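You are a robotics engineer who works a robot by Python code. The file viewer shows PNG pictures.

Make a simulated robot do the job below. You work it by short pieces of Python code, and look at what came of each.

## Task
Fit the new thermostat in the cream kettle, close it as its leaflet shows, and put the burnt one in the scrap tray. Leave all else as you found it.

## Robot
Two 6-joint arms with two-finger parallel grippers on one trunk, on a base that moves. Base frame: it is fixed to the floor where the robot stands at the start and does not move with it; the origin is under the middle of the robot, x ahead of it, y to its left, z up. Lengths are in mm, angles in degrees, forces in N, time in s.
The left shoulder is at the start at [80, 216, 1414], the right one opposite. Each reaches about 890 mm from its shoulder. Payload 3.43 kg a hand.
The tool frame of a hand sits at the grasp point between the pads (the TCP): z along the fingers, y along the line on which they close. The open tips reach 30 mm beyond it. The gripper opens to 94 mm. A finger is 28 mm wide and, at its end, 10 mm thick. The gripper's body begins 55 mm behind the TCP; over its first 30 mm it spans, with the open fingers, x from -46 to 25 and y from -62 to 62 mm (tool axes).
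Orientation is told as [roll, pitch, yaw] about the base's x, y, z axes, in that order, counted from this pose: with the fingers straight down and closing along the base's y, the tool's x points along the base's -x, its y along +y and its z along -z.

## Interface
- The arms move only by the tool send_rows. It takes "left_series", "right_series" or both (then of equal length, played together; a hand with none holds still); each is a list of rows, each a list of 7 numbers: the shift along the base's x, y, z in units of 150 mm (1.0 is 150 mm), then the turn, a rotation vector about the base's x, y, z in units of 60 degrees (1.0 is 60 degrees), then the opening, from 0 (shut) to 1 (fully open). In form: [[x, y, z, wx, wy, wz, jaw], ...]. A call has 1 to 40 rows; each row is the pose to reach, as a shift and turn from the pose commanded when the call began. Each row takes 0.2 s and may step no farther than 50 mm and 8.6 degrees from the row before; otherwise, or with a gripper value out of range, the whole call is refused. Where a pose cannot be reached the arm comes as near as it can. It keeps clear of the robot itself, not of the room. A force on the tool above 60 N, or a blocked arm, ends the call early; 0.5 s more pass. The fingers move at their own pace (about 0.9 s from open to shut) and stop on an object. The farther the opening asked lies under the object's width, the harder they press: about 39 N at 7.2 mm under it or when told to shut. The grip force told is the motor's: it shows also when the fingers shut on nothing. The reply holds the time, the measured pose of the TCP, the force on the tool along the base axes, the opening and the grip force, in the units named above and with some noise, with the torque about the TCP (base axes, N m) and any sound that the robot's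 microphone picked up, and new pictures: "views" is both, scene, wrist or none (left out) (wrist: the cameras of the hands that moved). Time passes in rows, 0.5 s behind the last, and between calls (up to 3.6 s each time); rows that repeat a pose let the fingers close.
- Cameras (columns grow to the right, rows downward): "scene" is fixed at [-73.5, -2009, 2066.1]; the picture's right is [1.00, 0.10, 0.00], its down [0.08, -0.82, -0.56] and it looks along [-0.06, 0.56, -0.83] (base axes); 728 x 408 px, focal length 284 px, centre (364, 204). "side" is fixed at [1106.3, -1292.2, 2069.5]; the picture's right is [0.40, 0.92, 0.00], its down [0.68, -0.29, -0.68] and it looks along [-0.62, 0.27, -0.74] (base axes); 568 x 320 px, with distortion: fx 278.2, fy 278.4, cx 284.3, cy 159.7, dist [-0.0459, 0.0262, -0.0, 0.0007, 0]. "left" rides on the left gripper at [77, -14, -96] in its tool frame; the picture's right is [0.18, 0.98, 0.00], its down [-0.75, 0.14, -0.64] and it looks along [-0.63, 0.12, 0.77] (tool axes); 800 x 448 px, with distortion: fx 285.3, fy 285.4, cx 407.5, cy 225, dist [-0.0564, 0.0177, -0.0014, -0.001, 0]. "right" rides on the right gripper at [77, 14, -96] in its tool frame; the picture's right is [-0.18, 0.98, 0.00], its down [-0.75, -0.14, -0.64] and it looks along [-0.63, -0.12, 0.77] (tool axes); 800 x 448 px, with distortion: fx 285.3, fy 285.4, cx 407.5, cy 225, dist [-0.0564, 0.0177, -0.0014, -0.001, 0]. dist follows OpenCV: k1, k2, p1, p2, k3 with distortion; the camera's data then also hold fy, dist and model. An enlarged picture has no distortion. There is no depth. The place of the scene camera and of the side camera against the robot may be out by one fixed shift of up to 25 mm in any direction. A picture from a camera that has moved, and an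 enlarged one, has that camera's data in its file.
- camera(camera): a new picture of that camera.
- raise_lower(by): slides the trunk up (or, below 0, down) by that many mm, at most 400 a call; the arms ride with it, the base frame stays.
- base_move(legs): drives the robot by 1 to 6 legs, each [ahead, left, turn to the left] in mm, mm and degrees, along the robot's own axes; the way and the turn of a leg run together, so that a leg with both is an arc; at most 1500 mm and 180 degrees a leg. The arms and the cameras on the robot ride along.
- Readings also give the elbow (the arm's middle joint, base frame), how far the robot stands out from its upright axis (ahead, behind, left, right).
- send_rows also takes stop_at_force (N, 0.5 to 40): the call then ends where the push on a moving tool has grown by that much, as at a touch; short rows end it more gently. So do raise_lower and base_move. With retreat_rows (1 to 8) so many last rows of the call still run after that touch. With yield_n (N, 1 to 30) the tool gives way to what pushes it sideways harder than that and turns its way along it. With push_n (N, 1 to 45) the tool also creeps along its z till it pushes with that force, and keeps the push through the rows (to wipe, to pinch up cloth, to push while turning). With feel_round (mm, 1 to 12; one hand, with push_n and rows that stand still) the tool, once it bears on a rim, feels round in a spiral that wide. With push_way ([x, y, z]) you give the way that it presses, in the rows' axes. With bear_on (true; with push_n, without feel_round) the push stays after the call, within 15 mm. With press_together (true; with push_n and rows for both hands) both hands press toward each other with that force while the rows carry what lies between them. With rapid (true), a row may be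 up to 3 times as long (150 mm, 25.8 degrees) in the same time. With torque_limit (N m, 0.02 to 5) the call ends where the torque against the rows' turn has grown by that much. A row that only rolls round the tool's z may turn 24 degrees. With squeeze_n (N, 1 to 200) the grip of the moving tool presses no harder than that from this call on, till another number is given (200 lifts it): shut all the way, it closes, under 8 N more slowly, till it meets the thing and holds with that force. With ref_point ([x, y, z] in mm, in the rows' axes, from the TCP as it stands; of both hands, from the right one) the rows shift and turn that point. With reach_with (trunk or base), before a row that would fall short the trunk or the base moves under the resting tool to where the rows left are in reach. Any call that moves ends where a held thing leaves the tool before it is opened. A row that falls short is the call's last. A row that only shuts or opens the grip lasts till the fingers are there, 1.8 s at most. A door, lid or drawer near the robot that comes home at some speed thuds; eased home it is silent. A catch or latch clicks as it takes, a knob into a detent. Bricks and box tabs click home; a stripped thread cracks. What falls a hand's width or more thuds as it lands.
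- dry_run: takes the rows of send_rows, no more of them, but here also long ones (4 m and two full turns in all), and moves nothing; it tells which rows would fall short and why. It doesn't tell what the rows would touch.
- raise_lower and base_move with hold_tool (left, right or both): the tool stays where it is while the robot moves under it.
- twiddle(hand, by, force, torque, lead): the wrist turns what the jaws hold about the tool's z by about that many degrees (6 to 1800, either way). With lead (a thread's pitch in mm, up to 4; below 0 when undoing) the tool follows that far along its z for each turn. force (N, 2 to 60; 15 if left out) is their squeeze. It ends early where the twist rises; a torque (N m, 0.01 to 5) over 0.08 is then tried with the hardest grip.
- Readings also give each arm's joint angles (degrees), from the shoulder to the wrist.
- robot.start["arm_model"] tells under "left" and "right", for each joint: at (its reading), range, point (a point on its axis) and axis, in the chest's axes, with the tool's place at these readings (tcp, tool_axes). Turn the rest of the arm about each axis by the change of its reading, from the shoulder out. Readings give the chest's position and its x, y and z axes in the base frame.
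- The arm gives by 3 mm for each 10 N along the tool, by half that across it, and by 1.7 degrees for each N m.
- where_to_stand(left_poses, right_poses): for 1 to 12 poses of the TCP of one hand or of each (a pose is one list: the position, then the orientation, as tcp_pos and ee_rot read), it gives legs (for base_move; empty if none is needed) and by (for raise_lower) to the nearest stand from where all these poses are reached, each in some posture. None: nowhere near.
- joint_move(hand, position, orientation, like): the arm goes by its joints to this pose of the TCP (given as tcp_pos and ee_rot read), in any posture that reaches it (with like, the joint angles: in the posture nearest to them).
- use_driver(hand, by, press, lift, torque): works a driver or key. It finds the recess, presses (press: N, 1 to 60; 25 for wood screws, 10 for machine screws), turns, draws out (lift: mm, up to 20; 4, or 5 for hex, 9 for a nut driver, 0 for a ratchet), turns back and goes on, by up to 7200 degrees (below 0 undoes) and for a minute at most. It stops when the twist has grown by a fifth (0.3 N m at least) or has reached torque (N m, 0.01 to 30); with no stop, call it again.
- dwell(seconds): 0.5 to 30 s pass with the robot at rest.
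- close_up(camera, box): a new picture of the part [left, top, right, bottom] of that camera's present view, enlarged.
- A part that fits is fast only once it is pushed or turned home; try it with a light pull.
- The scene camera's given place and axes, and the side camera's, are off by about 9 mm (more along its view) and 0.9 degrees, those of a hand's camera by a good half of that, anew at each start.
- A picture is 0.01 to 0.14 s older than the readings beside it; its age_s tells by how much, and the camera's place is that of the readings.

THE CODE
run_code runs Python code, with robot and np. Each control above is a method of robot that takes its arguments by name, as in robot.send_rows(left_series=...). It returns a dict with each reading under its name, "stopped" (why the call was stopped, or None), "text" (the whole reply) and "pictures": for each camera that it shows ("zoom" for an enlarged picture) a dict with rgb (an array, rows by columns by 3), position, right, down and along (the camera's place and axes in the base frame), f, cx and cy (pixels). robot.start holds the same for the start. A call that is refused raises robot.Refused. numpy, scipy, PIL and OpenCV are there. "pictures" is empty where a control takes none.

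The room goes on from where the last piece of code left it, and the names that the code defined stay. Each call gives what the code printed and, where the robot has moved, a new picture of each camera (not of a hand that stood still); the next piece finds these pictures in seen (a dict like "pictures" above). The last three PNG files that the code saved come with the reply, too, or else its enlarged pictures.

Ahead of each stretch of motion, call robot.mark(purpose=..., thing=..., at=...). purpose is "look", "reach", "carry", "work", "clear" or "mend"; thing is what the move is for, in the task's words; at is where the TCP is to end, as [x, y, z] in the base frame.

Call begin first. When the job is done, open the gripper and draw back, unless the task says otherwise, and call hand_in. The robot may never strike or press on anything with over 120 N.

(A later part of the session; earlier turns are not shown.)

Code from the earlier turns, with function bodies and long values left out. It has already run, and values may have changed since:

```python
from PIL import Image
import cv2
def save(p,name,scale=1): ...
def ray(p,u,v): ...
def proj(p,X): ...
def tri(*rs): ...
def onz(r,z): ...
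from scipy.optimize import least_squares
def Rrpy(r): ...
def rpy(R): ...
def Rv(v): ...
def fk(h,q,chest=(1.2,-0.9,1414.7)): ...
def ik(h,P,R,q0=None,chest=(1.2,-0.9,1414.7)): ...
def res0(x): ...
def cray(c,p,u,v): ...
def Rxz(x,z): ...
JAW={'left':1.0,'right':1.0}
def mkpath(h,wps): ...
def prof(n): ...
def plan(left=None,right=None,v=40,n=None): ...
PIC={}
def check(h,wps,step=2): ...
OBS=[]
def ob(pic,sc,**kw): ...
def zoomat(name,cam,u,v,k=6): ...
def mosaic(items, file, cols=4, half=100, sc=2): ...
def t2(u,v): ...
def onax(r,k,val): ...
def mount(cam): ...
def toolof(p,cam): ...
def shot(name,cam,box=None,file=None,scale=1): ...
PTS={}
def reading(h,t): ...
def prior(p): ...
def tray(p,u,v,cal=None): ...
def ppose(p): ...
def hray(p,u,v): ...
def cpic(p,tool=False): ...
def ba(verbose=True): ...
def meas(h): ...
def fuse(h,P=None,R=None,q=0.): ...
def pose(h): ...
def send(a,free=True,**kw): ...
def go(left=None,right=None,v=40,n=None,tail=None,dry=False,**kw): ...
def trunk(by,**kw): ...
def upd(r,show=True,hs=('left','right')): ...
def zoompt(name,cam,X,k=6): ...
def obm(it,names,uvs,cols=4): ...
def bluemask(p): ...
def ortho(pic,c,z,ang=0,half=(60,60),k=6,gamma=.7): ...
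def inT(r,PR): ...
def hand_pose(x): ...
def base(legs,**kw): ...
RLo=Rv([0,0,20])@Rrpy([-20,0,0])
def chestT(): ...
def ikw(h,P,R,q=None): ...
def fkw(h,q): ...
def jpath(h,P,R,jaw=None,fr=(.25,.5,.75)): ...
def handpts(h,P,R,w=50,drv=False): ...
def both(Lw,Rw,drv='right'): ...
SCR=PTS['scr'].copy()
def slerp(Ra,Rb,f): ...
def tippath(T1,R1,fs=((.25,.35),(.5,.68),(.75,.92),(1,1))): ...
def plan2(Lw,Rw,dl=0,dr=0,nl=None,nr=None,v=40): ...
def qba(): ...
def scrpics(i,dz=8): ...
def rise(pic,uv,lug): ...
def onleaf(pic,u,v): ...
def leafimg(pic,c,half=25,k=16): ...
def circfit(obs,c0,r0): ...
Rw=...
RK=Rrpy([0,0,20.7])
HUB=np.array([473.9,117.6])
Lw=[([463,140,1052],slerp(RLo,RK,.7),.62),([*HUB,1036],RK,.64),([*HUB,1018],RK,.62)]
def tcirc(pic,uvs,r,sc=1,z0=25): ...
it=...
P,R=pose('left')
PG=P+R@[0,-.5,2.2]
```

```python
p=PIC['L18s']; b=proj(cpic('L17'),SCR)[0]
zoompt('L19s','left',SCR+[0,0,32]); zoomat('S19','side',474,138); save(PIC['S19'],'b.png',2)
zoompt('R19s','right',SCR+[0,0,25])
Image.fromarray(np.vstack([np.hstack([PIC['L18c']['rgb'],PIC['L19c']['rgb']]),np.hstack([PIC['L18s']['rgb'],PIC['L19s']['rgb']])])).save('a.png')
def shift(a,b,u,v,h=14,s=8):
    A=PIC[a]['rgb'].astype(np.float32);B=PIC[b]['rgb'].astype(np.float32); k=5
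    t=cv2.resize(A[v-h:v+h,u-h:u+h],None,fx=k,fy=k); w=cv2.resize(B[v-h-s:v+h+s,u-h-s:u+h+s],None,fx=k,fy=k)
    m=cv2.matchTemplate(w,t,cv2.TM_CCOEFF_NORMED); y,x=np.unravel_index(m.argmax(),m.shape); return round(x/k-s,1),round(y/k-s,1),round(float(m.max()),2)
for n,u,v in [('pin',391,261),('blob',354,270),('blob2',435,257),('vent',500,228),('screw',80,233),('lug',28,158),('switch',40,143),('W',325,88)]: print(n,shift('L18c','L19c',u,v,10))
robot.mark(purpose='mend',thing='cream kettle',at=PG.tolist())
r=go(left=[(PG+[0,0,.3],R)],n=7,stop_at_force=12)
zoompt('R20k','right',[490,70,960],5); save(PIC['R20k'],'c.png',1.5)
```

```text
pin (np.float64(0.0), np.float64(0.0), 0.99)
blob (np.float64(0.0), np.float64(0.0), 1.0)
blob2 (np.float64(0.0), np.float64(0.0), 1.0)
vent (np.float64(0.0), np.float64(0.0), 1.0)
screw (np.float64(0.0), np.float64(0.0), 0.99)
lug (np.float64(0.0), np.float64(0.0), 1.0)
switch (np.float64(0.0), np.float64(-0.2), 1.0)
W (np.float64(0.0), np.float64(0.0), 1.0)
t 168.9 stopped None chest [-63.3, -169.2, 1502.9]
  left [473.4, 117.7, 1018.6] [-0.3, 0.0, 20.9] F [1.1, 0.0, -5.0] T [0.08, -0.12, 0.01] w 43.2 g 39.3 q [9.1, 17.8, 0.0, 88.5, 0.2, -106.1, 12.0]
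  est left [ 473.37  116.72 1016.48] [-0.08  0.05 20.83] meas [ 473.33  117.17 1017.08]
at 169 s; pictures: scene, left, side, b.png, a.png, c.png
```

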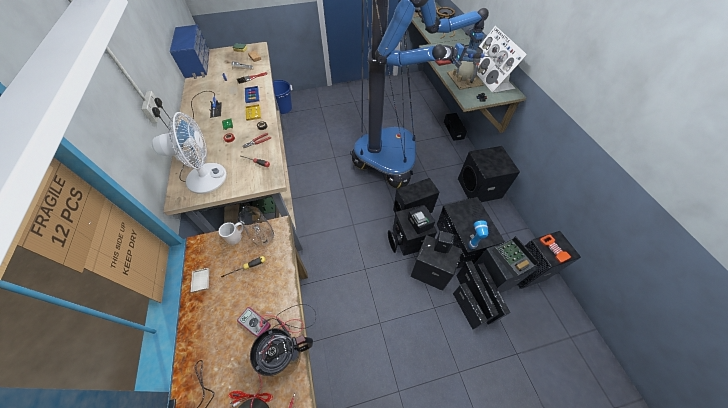

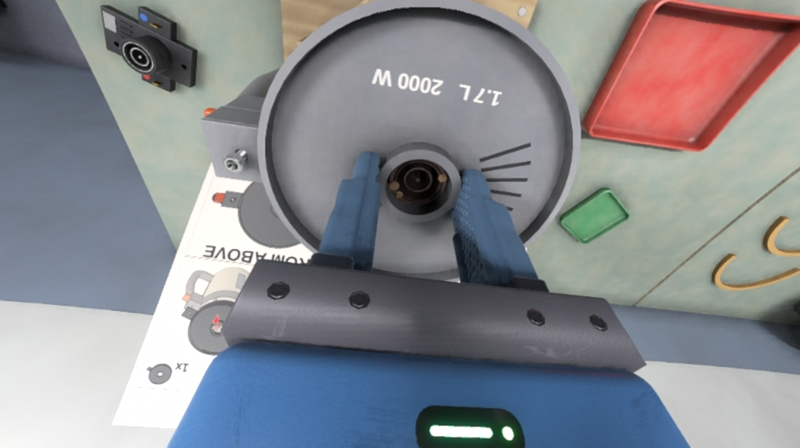

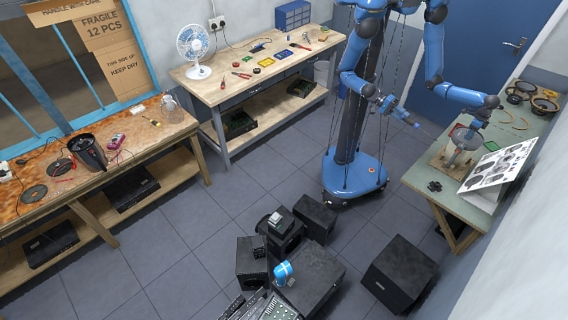

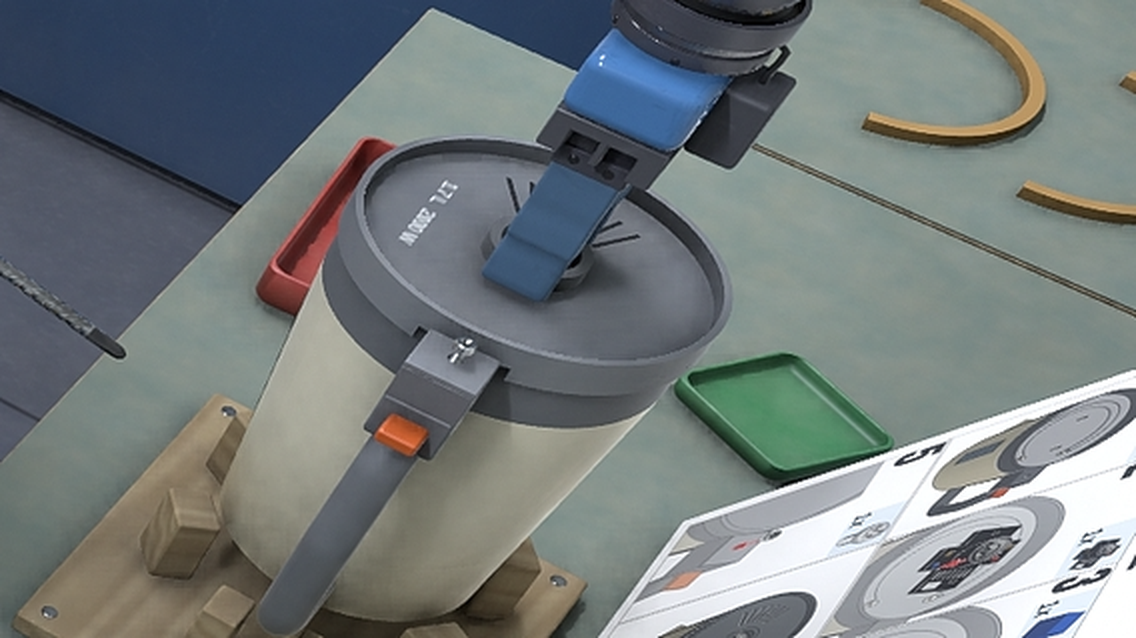

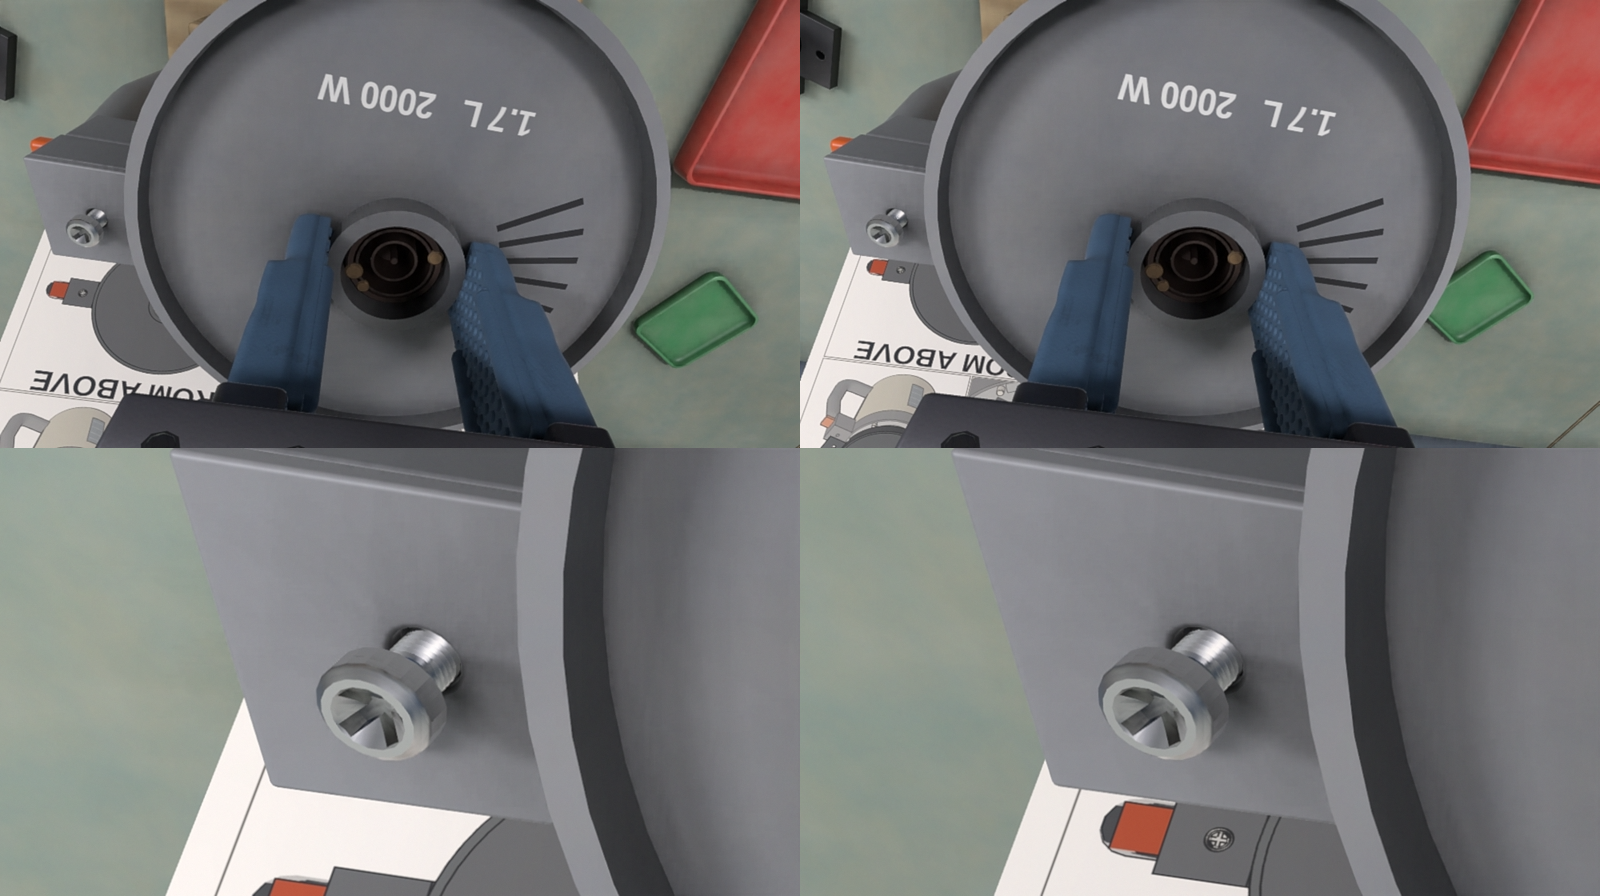

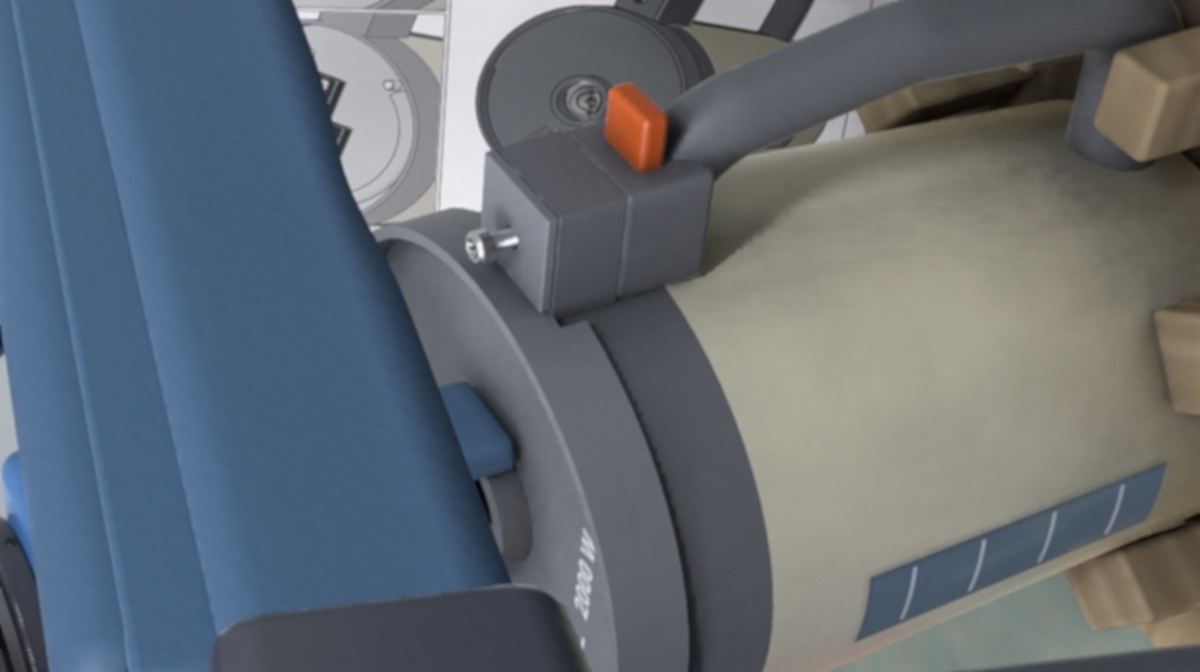

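```python
OBS[:]=[o for o in OBS if not(o[1]=='L17c')]; qba()
print('rim',circfit([('L17c',u/1.5,v/1.5) for u,v in[(188,290),(995,280),(250,105),(930,90),(240,480),(940,465),(355,2)]]+[('L12s',u/1.5,v/1.5) for u,v in[(711,150),(722,380),(780,600)]]+[('R12s',u/1.5,v/1.5) for u,v in[(703,420),(740,235),(830,45)]],(474,118,996),79))
print('head',tri(hray('L18s',372,270),hray('R20k',474/1.5,246/1.5)),tri(hray('L18s',372,270),hray('L16s',386,230)))
P,R=pose('left'); RS=Rrpy([0,0,-69.3]); H=np.array([507,30,994.7]); PS=H-RS@[6,0,25]
rows=[[0,0,-1.3/150,0,0,0,0],[0,0,-1.3/150,0,0,0,.54],[0,0,-1.0/150,0,0,0,.54]]
JAW['left']=.54
rows+=plan(left=[(P+[0,0,16],R,.54),([490,75,1042],slerp(R,RS,.5),.35),(PS+[0,0,13],RS,.2)],v=36)['left_series']
robot.mark(purpose='reach',thing='cover screw',at=PS.tolist())
r=send({'left_series':rows})
zoompt('L21s','left',H,4); save(PIC['L21s'],'a.png',1.5); zoompt('R21s','right',H,6); save(PIC['R21s'],'b.png',1.5)
```

```text
cost 22.253263202727936 {'left': array([ 2.9 , -6.75, -6.39, -0.3 ,  0.08,  0.05]), 'right': array([-2.2 , -2.25,  3.3 , -0.07, -0.02, -0.26])} sd [0.6  0.25 0.7  0.05 0.
rim (array([473.65, 116.97, 993.41,  80.62]), np.float64(0.883472423749069))
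head (array([507.1,  30.6, 994.9]), [0.2, 0.2]) (array([505.9,  31.2, 997.1]), [0.2, 0.2])
t 174.0 stopped None chest [-64.9, -170.6, 1503.2]
  left [507.4, 24.4, 1034.8] [0.0, 0.0, -69.5] F [0.5, 0.7, 0.5] T [-0.02, 0.03, 0.02] w 18.6 g 0.1 q [-2.4, 23.3, 0.0, 83.0, 0.0, -106.4, -67.1]
  est left [ 508.15   24.15 1033.55] [ -0.04   0.08 -69.51] meas [ 508.02   24.12 1033.67]
at 174 s; pictures: scene, left, side, a.png, b.png
```

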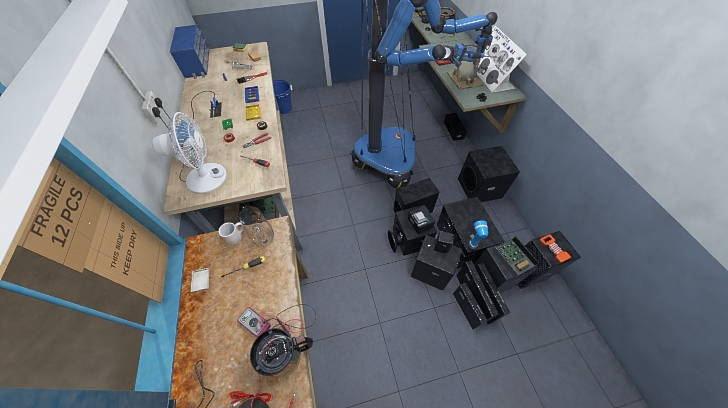

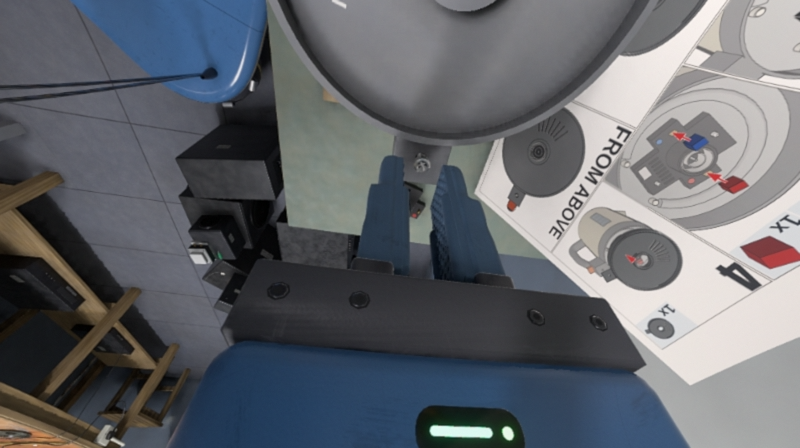

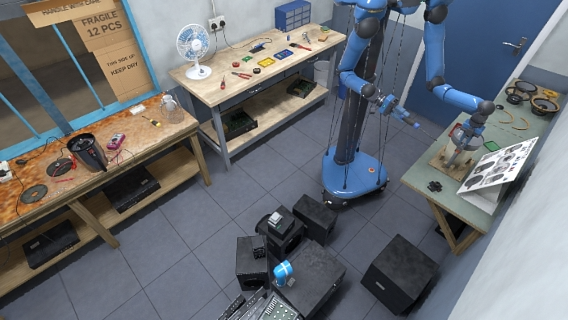

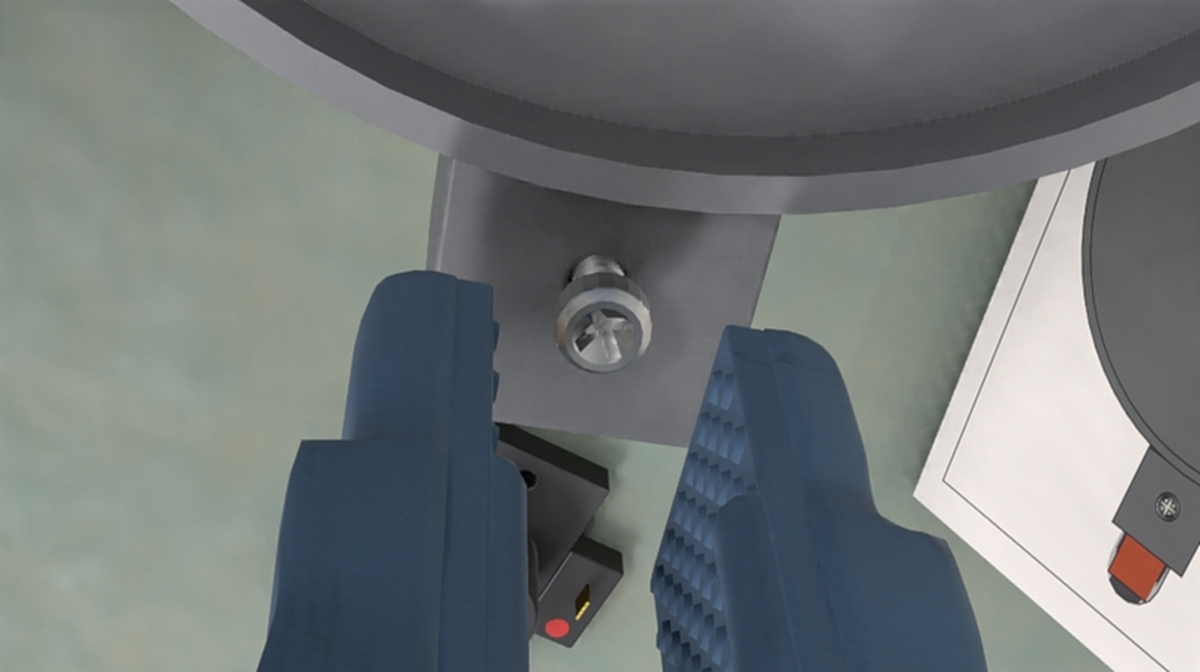

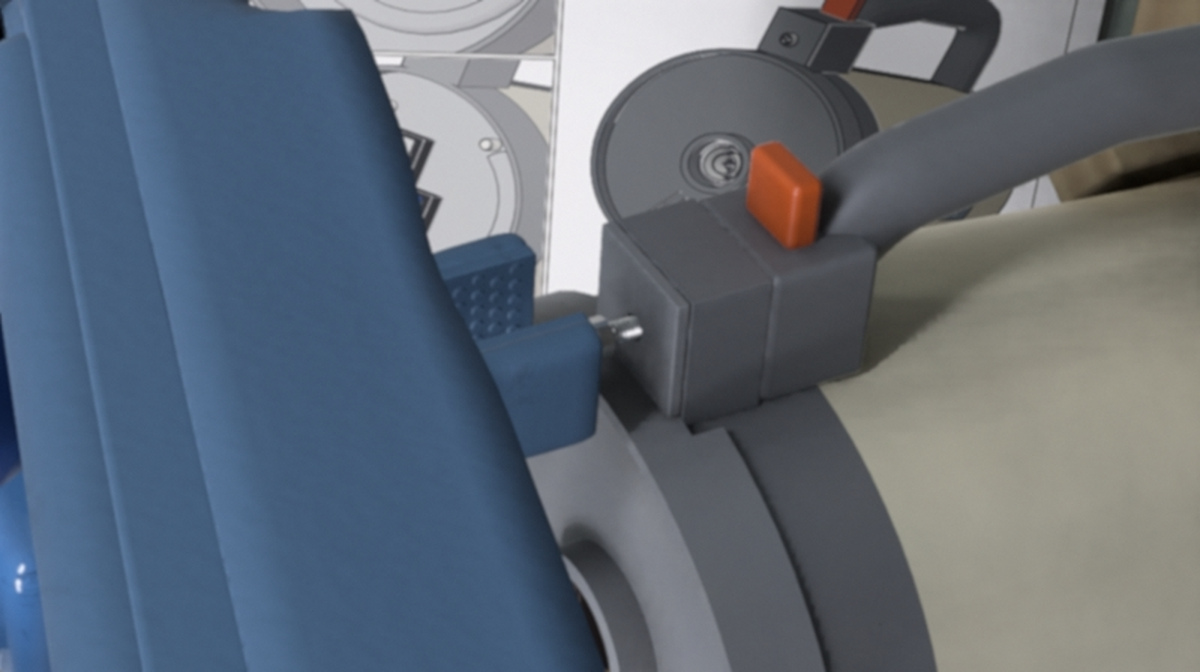

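```python
P,R=pose('left')
h=onax(tray('L21s',604/1.5,336/1.5),2,P[2]-994.7); print(h,P+R@h)
PS=P+R@(h-[6,0,24])
r=go(left=[(PS,R,.17)],n=4,tail=[None,0,0,0],squeeze_n=20)
SG=pose('left'); zoomat('L22s','left',420,165,5)
robot.mark(purpose='carry',thing='cover screw',at=[490,452,822])
r=go(left=[(PS+[0,0,16],R)],n=6,stop_at_force=3.5)
zoomat('L23s','left',420,165,5); zoompt('R23s','right',H,6); save(PIC['R23s'],'b.png',1.5)
Image.fromarray(np.hstack([PIC['L22s']['rgb'],PIC['L23s']['rgb']])).save('a.png')
```

```text
[ 6.12  1.65 38.85] [507.5   30.5  994.71]
t 176.5 stopped None chest [-65.1, -170.7, 1503.2]
  left [510.1, 25.4, 1019.7] [-0.1, 0.1, -69.5] F [0.2, -0.1, 1.4] T [0.02, 0.0, 0.0] w 8.2 g 27.0 q [-2.2, 23.3, 0.0, 80.5, 0.0, -103.8, -67.2]
  * left_mean force: [-0.15, -0.04, 0.55]
  * right_mean force: [-0.16, -0.2, -0.82]
  est left [ 509.51   24.83 1018.9 ] [ -0.06   0.09 -69.54] meas [ 509.38   24.8  1019.12]
t 178.0 stopped None chest [-65.0, -170.6, 1503.2]
  left [508.9, 25.6, 1032.2] [0.0, 0.0, -69.5] F [-0.6, 0.1, 0.0] T [0.01, 0.02, 0.01] w 8.2 g 26.7 q [-2.3, 23.6, 0.0, 82.4, 0.0, -106.1, -67.1]
  est left [ 509.48   24.86 1033.81] [ -0.05   0.07 -69.51] meas [ 509.21   24.87 1032.22]
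at 178 s; pictures: scene, left, side, b.png, a.png
```

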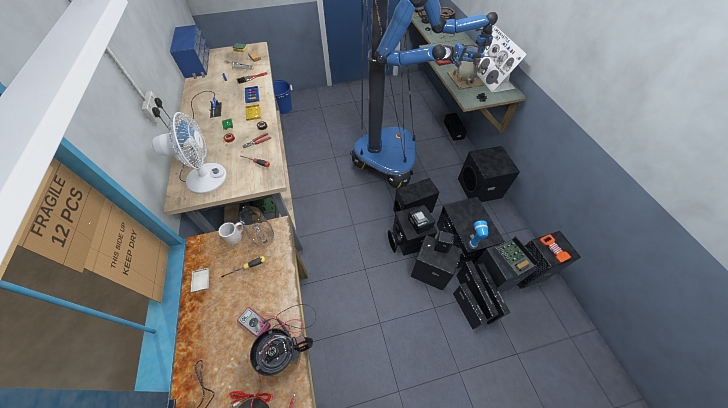

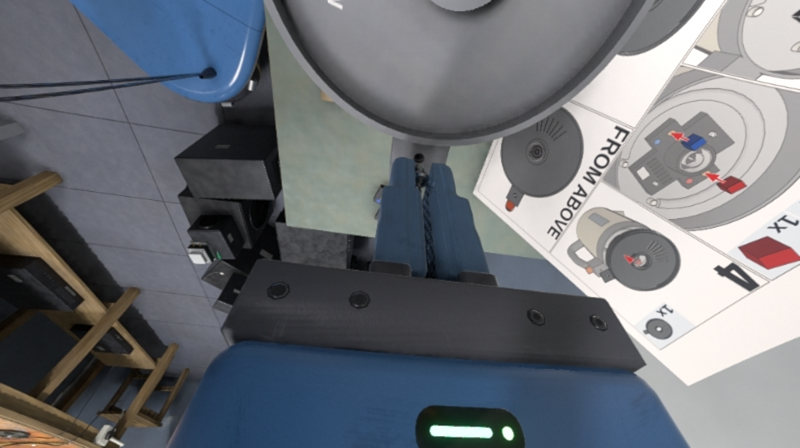

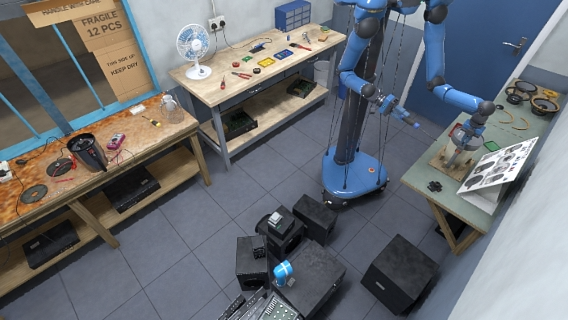

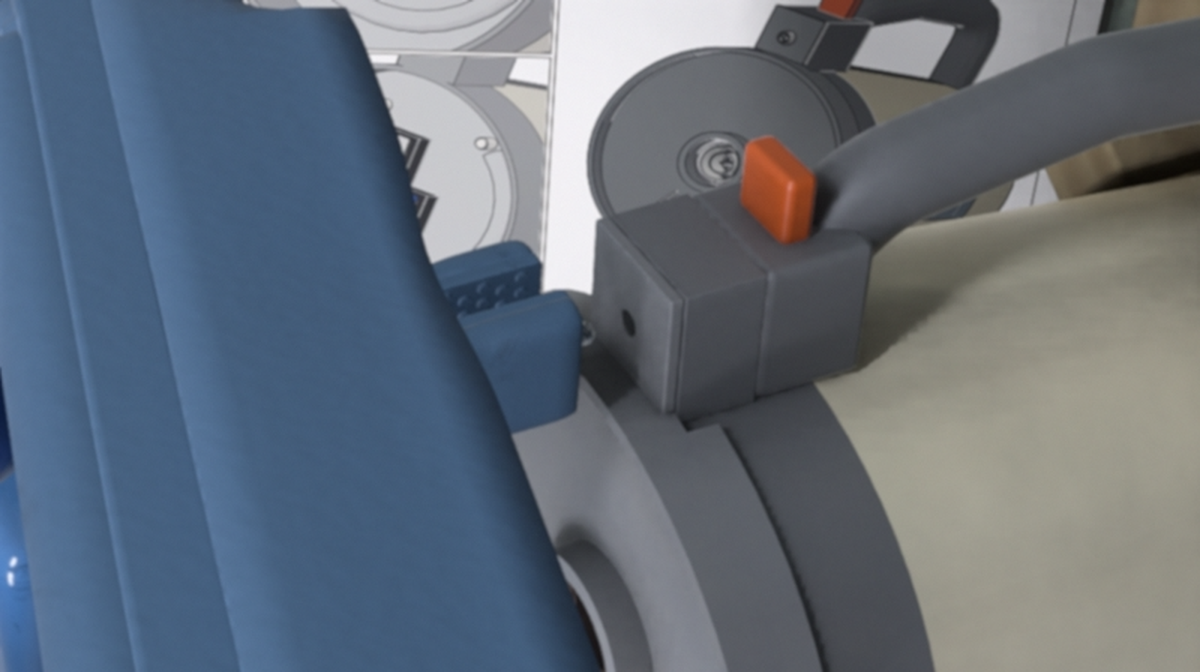

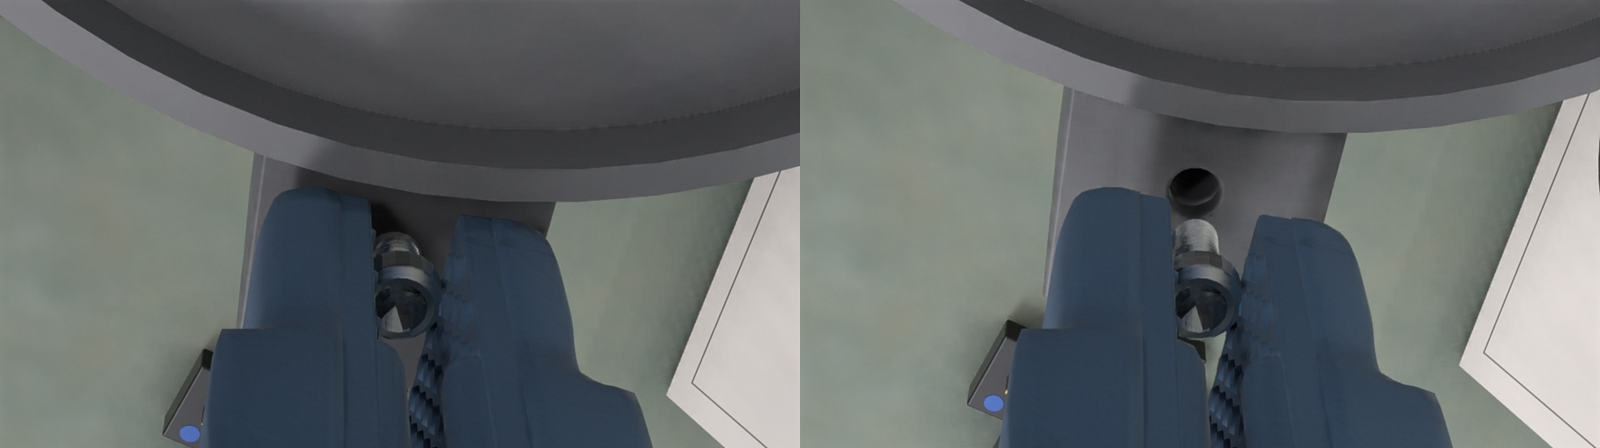

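```python
print('head',onax(tray('L23s',399,308),2,24),'tip edge',onax(tray('L23s',397,219),0,8.3),'hole',onz(hray('L23s',395,192),984),onax(tray('L23s',395,192),2,49))
P,R=pose('left'); DISH=np.array([481,447.]); PD=np.r_[DISH,1062]-RS@[6,0,0]
Lw=[(P+[0,8,20],RS),([500,150,1064],RS),(PD,RS)]
check('left',Lw,4)
r=go(left=Lw)
r=trunk(-228)
shot('L24','left'); shot('L24g','left',[290,60,560,260],'a.png',1.5); zoomat('L24s','left',420,165,5); zoompt('R24g','right',[*DISH,790]); save(PIC['R24g'],'b.png'); zoomat('S24','side',492,146); save(PIC['S24'],'c.png',2)
```

```text
head [ 5.04  0.1  24.  ] tip edge [ 8.3  -0.3  37.31] hole [507.3  30.8 984. ] [ 5.75  0.47 49.  ]
0 [ 509.   28. 1046.] [  -1.8   24.     0.    84.2   -0.  -108.2  -67.5] 0.0 dk 105.0
4 [ 499.  167. 1064.] [  14.2   25.3    0.    85.3   -0.  -110.7  -83.5] 0.0 dk 47.0
8 [ 489.  324. 1064.] [  30.6   34.     0.    70.8   -0.  -104.8  -99.8] 0.0 dk 197.0
12 [ 483.  441. 1062.] [  40.4   48.1    0.    44.7   -0.   -92.8 -109.6] 0.0 dk 315.0
t 181.1 stopped None chest [-65.0, -170.5, 1503.2]
  left [483.2, 441.6, 1062.4] [-0.1, 0.0, -69.5] F [0.0, -0.5, 0.1] T [0.03, -0.02, 0.03] w 8.2 g 27.0 q [40.4, 48.0, 0.0, 45.0, 0.0, -93.1, -109.9]
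  est left [ 483.36  441.96 1062.04] [ -0.12   0.02 -69.51] meas [ 483.38  442.01 1062.05]
t 184.3 stopped None chest [-65.0, -168.4, 1275.3]
  left [482.1, 442.6, 835.6] [0.0, 0.0, -69.5] F [0.3, -0.4, -0.3] T [0.01, 0.0, 0.01] w 8.2 g 27.0 q [40.5, 47.9, 0.0, 45.1, 0.0, -93.0, -109.9]
  right [349.0, -341.1, 971.4] [-77.4, 0.2, 112.3] F [0.1, 0.2, -1.2] T [-0.02, 0.09, 0.01] w 28.1 g 38.9 q [11.3, -31.9, 0.0, 140.5, 49.2, -45.5, -137.5]
at 184 s; pictures: scene, right, left, side, a.png, b.png, c.png
```

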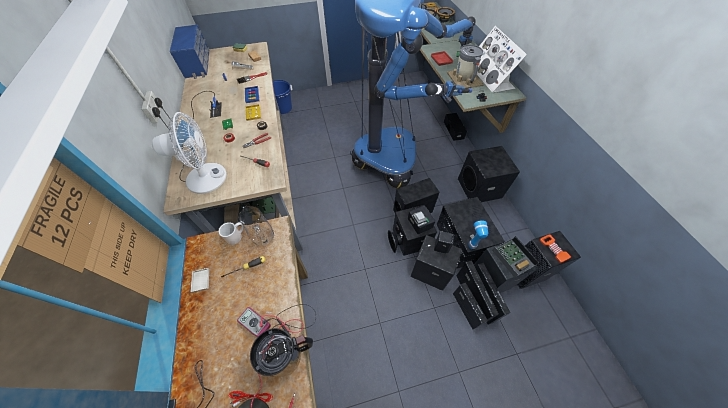

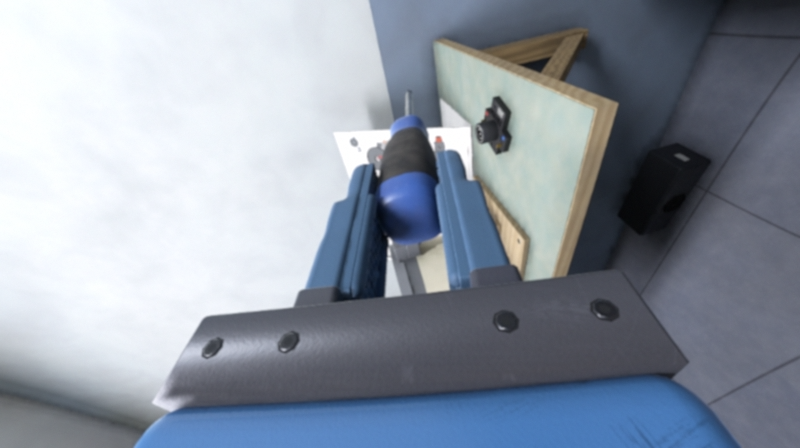

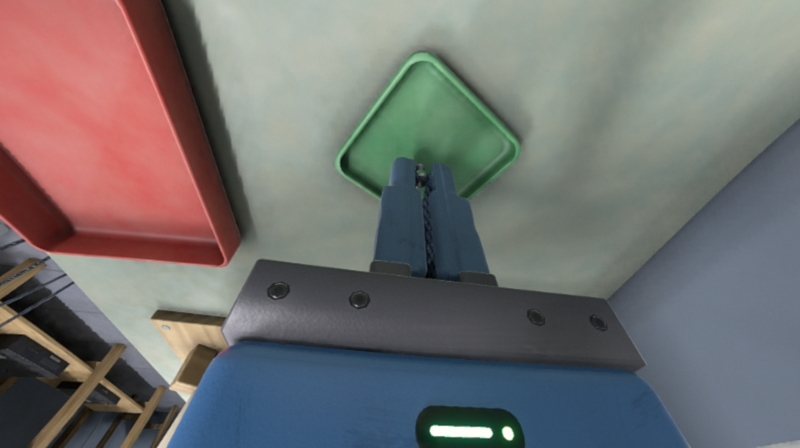

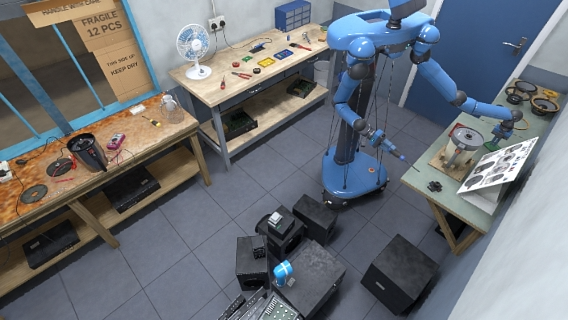

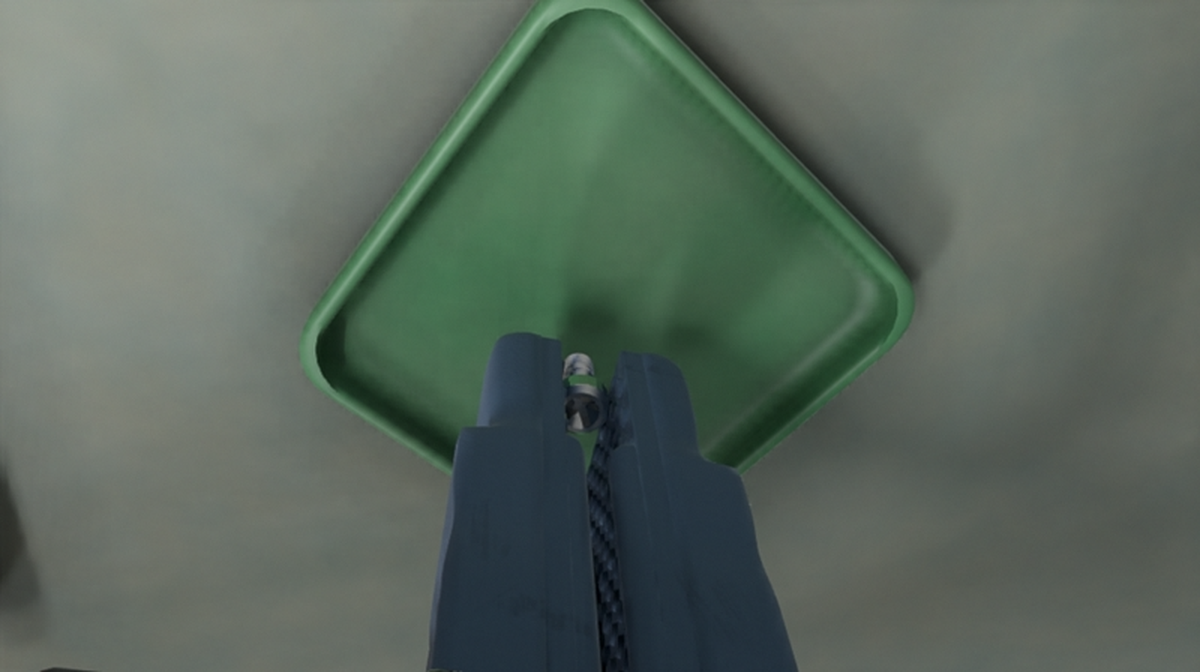

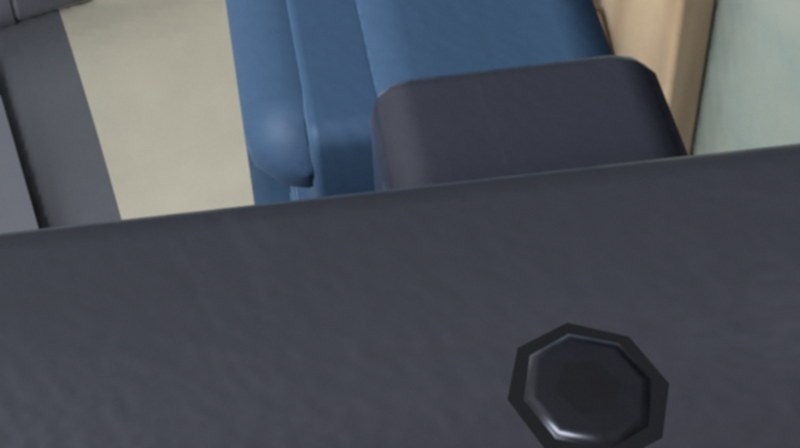

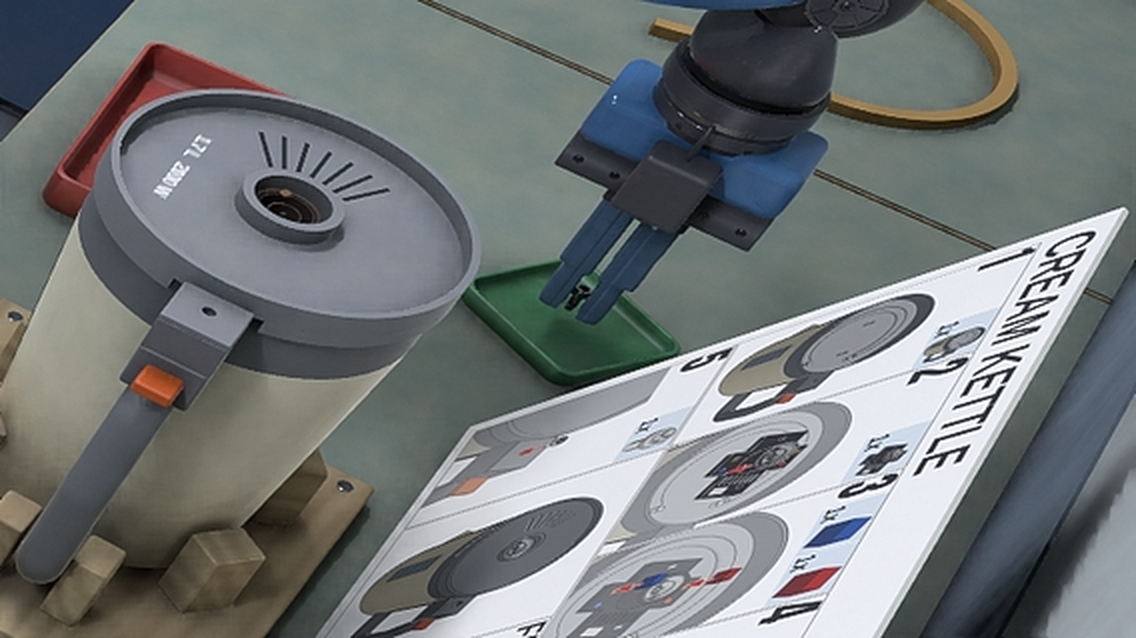

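```python
def rel(h,steps,jaw=None,**kw):
    # steps: list of (dx,dy,dz[,jaw]) in mm from the commanded pose
    rows=[[s[0]/150,s[1]/150,s[2]/150,0,0,0,s[3] if len(s)>3 else (JAW[h] if jaw is None else jaw)] for s in steps]
    return send({h+'_series':rows},**kw)
r=rel('left',[(2,2,-3),(4,4,-6),(5,4,-9)]+[(5,4,-9-1.0*i) for i in range(1,10)],stop_at_force=1.5)
zoomat('L25s','left',420,165,5); save(PIC['L25s'],'a.png',1.5); zoomat('S25','side',492,146); save(PIC['S25'],'c.png',2)
```

```text
t 186.2 stopped stopped in row 7 (left hand): the force on the tool changed by as much as was asked; the commanded pose now lies on the row's line, as far along as the tool got chest [-64.9, -168.4, 1275.3]
  left [487.3, 447.2, 823.1] [-0.1, 0.0, -69.5] F [-0.4, 1.0, 0.3] T [0.02, -0.02, 0.01] w 8.2 g 26.5 q [40.4, 50.3, 0.0, 38.5, -0.1, -88.8, -109.8]
  * stopped in row 7 (left hand): the force on the tool changed by as much as was asked; the commanded pose now lies on the row's line, as far along as the tool got
  est left [488.15 446.09 823.55] [ -0.07   0.07 -69.56] meas [488.15 446.09 823.55]
at 186 s; pictures: scene, left, side, a.png, c.png
```

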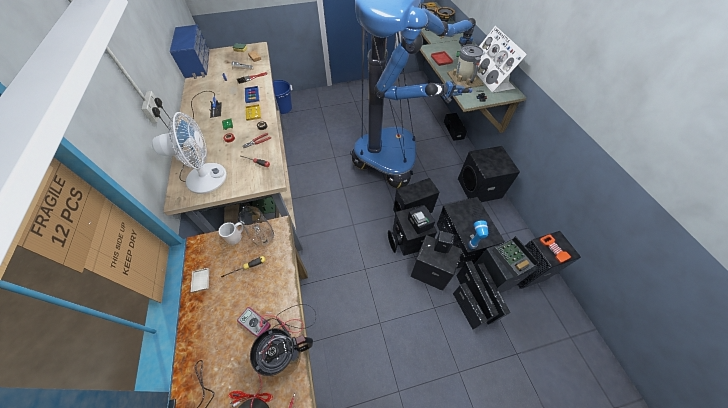

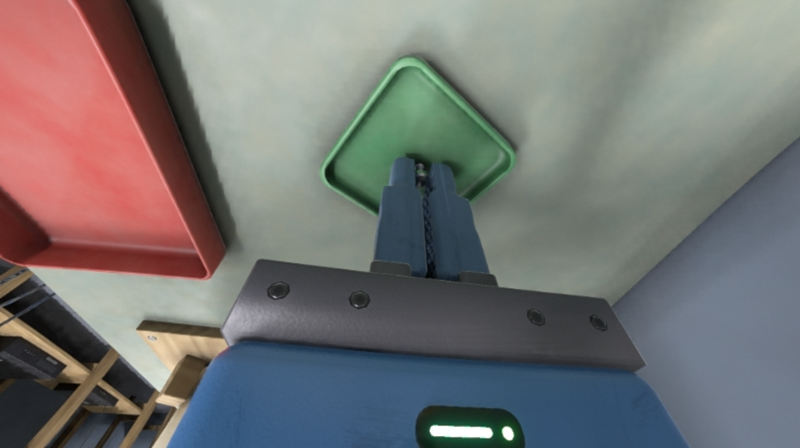

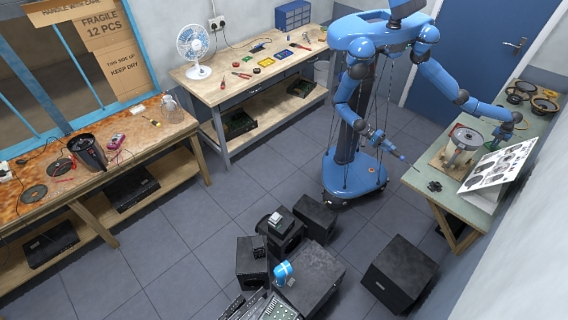

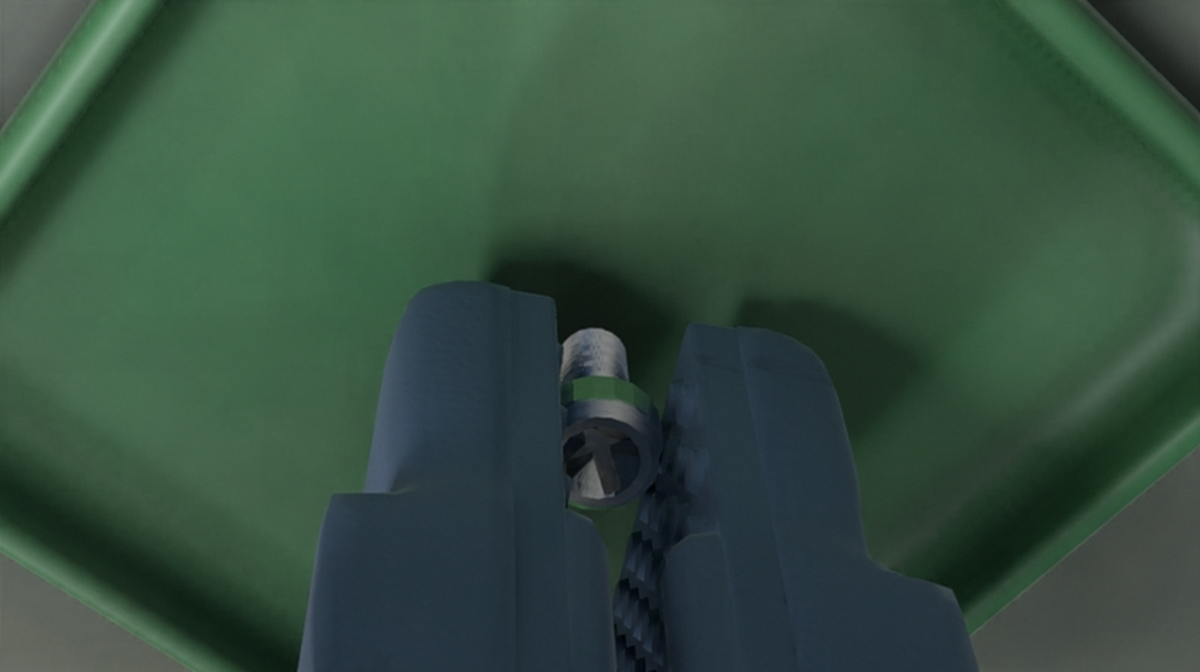

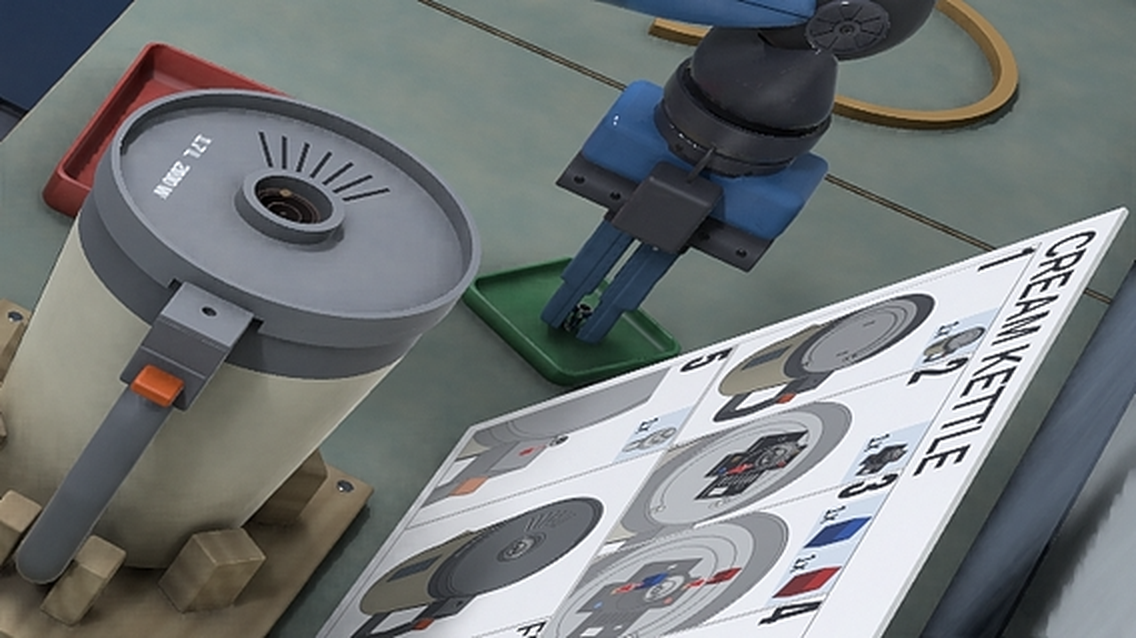

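```python
r=rel('left',[(0,0,-.7*i) for i in range(1,9)],stop_at_force=2.5)
zoomat('L26s','left',420,165,5); print(shift('L25s','L26s',399,300,25),shift('L25s','L26s',397,228,14))
```

```text
t 187.7 stopped stopped in row 5 (left hand): the force on the tool changed by as much as was asked; the commanded pose now lies on the row's line, as far along as the tool got chest [-65.0, -168.4, 1275.3]
  left [487.5, 447.2, 823.1] [-0.1, 0.1, -69.5] F [0.4, 0.4, 0.9] T [0.06, 0.01, -0.01] w 8.2 g 26.7 q [40.4, 50.3, 0.0, 38.3, -0.1, -88.7, -109.8]
  * stopped in row 5 (left hand): the force on the tool changed by as much as was asked; the commanded pose now lies on the row's line, as far along as the tool got
  est left [488.35 446.1  823.54] [ -0.07   0.13 -69.56] meas [488.35 446.1  823.54]
(np.float64(0.0), np.float64(0.0), 1.0) (np.float64(0.0), np.float64(0.0), 1.0)
at 188 s; pictures: scene, side, 336_zoom.png
```

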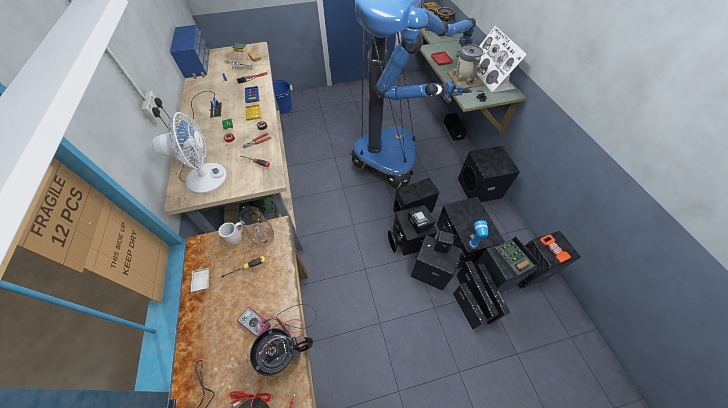

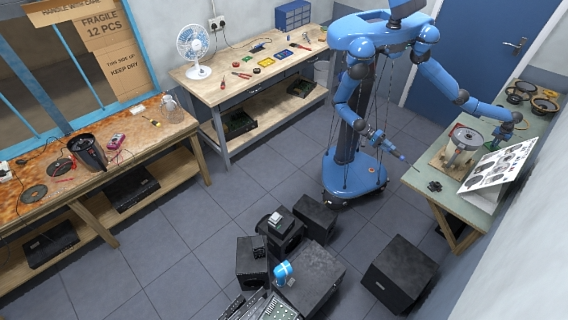

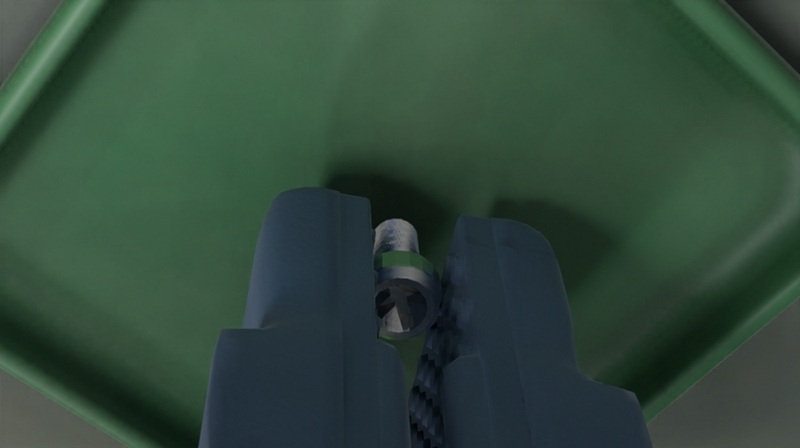

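```python
SD=pose('left')
robot.mark(purpose='clear',thing='cover screw',at=(SD[0]+[0,0,228]).tolist())
r=rel('left',[(0,0,0,.08),(0,0,0,.13),(0,0,0,.16),(0,0,0,.2)])
zoomat('L27s','left',420,165,5); save(PIC['L27s'],'a.png',1)
```

```text
t 188.9 stopped None chest [-64.9, -168.3, 1275.3]
  left [487.0, 446.3, 822.7] [0.3, -0.2, -69.4] F [-0.1, -0.6, -0.4] T [0.01, 0.03, -0.02] w 19.0 g 0.1 q [40.5, 49.6, 0.0, 39.8, 0.2, -89.0, -109.9]
  * left_mean force: [-0.22, 0.19, 0.53]
  * right_mean force: [-0.12, -0.19, -1.04]
  est left [487.69 446.11 823.17] [  0.13  -0.02 -69.52] meas [487.06 446.12 822.82]
at 189 s; pictures: scene, left, side, a.png
```

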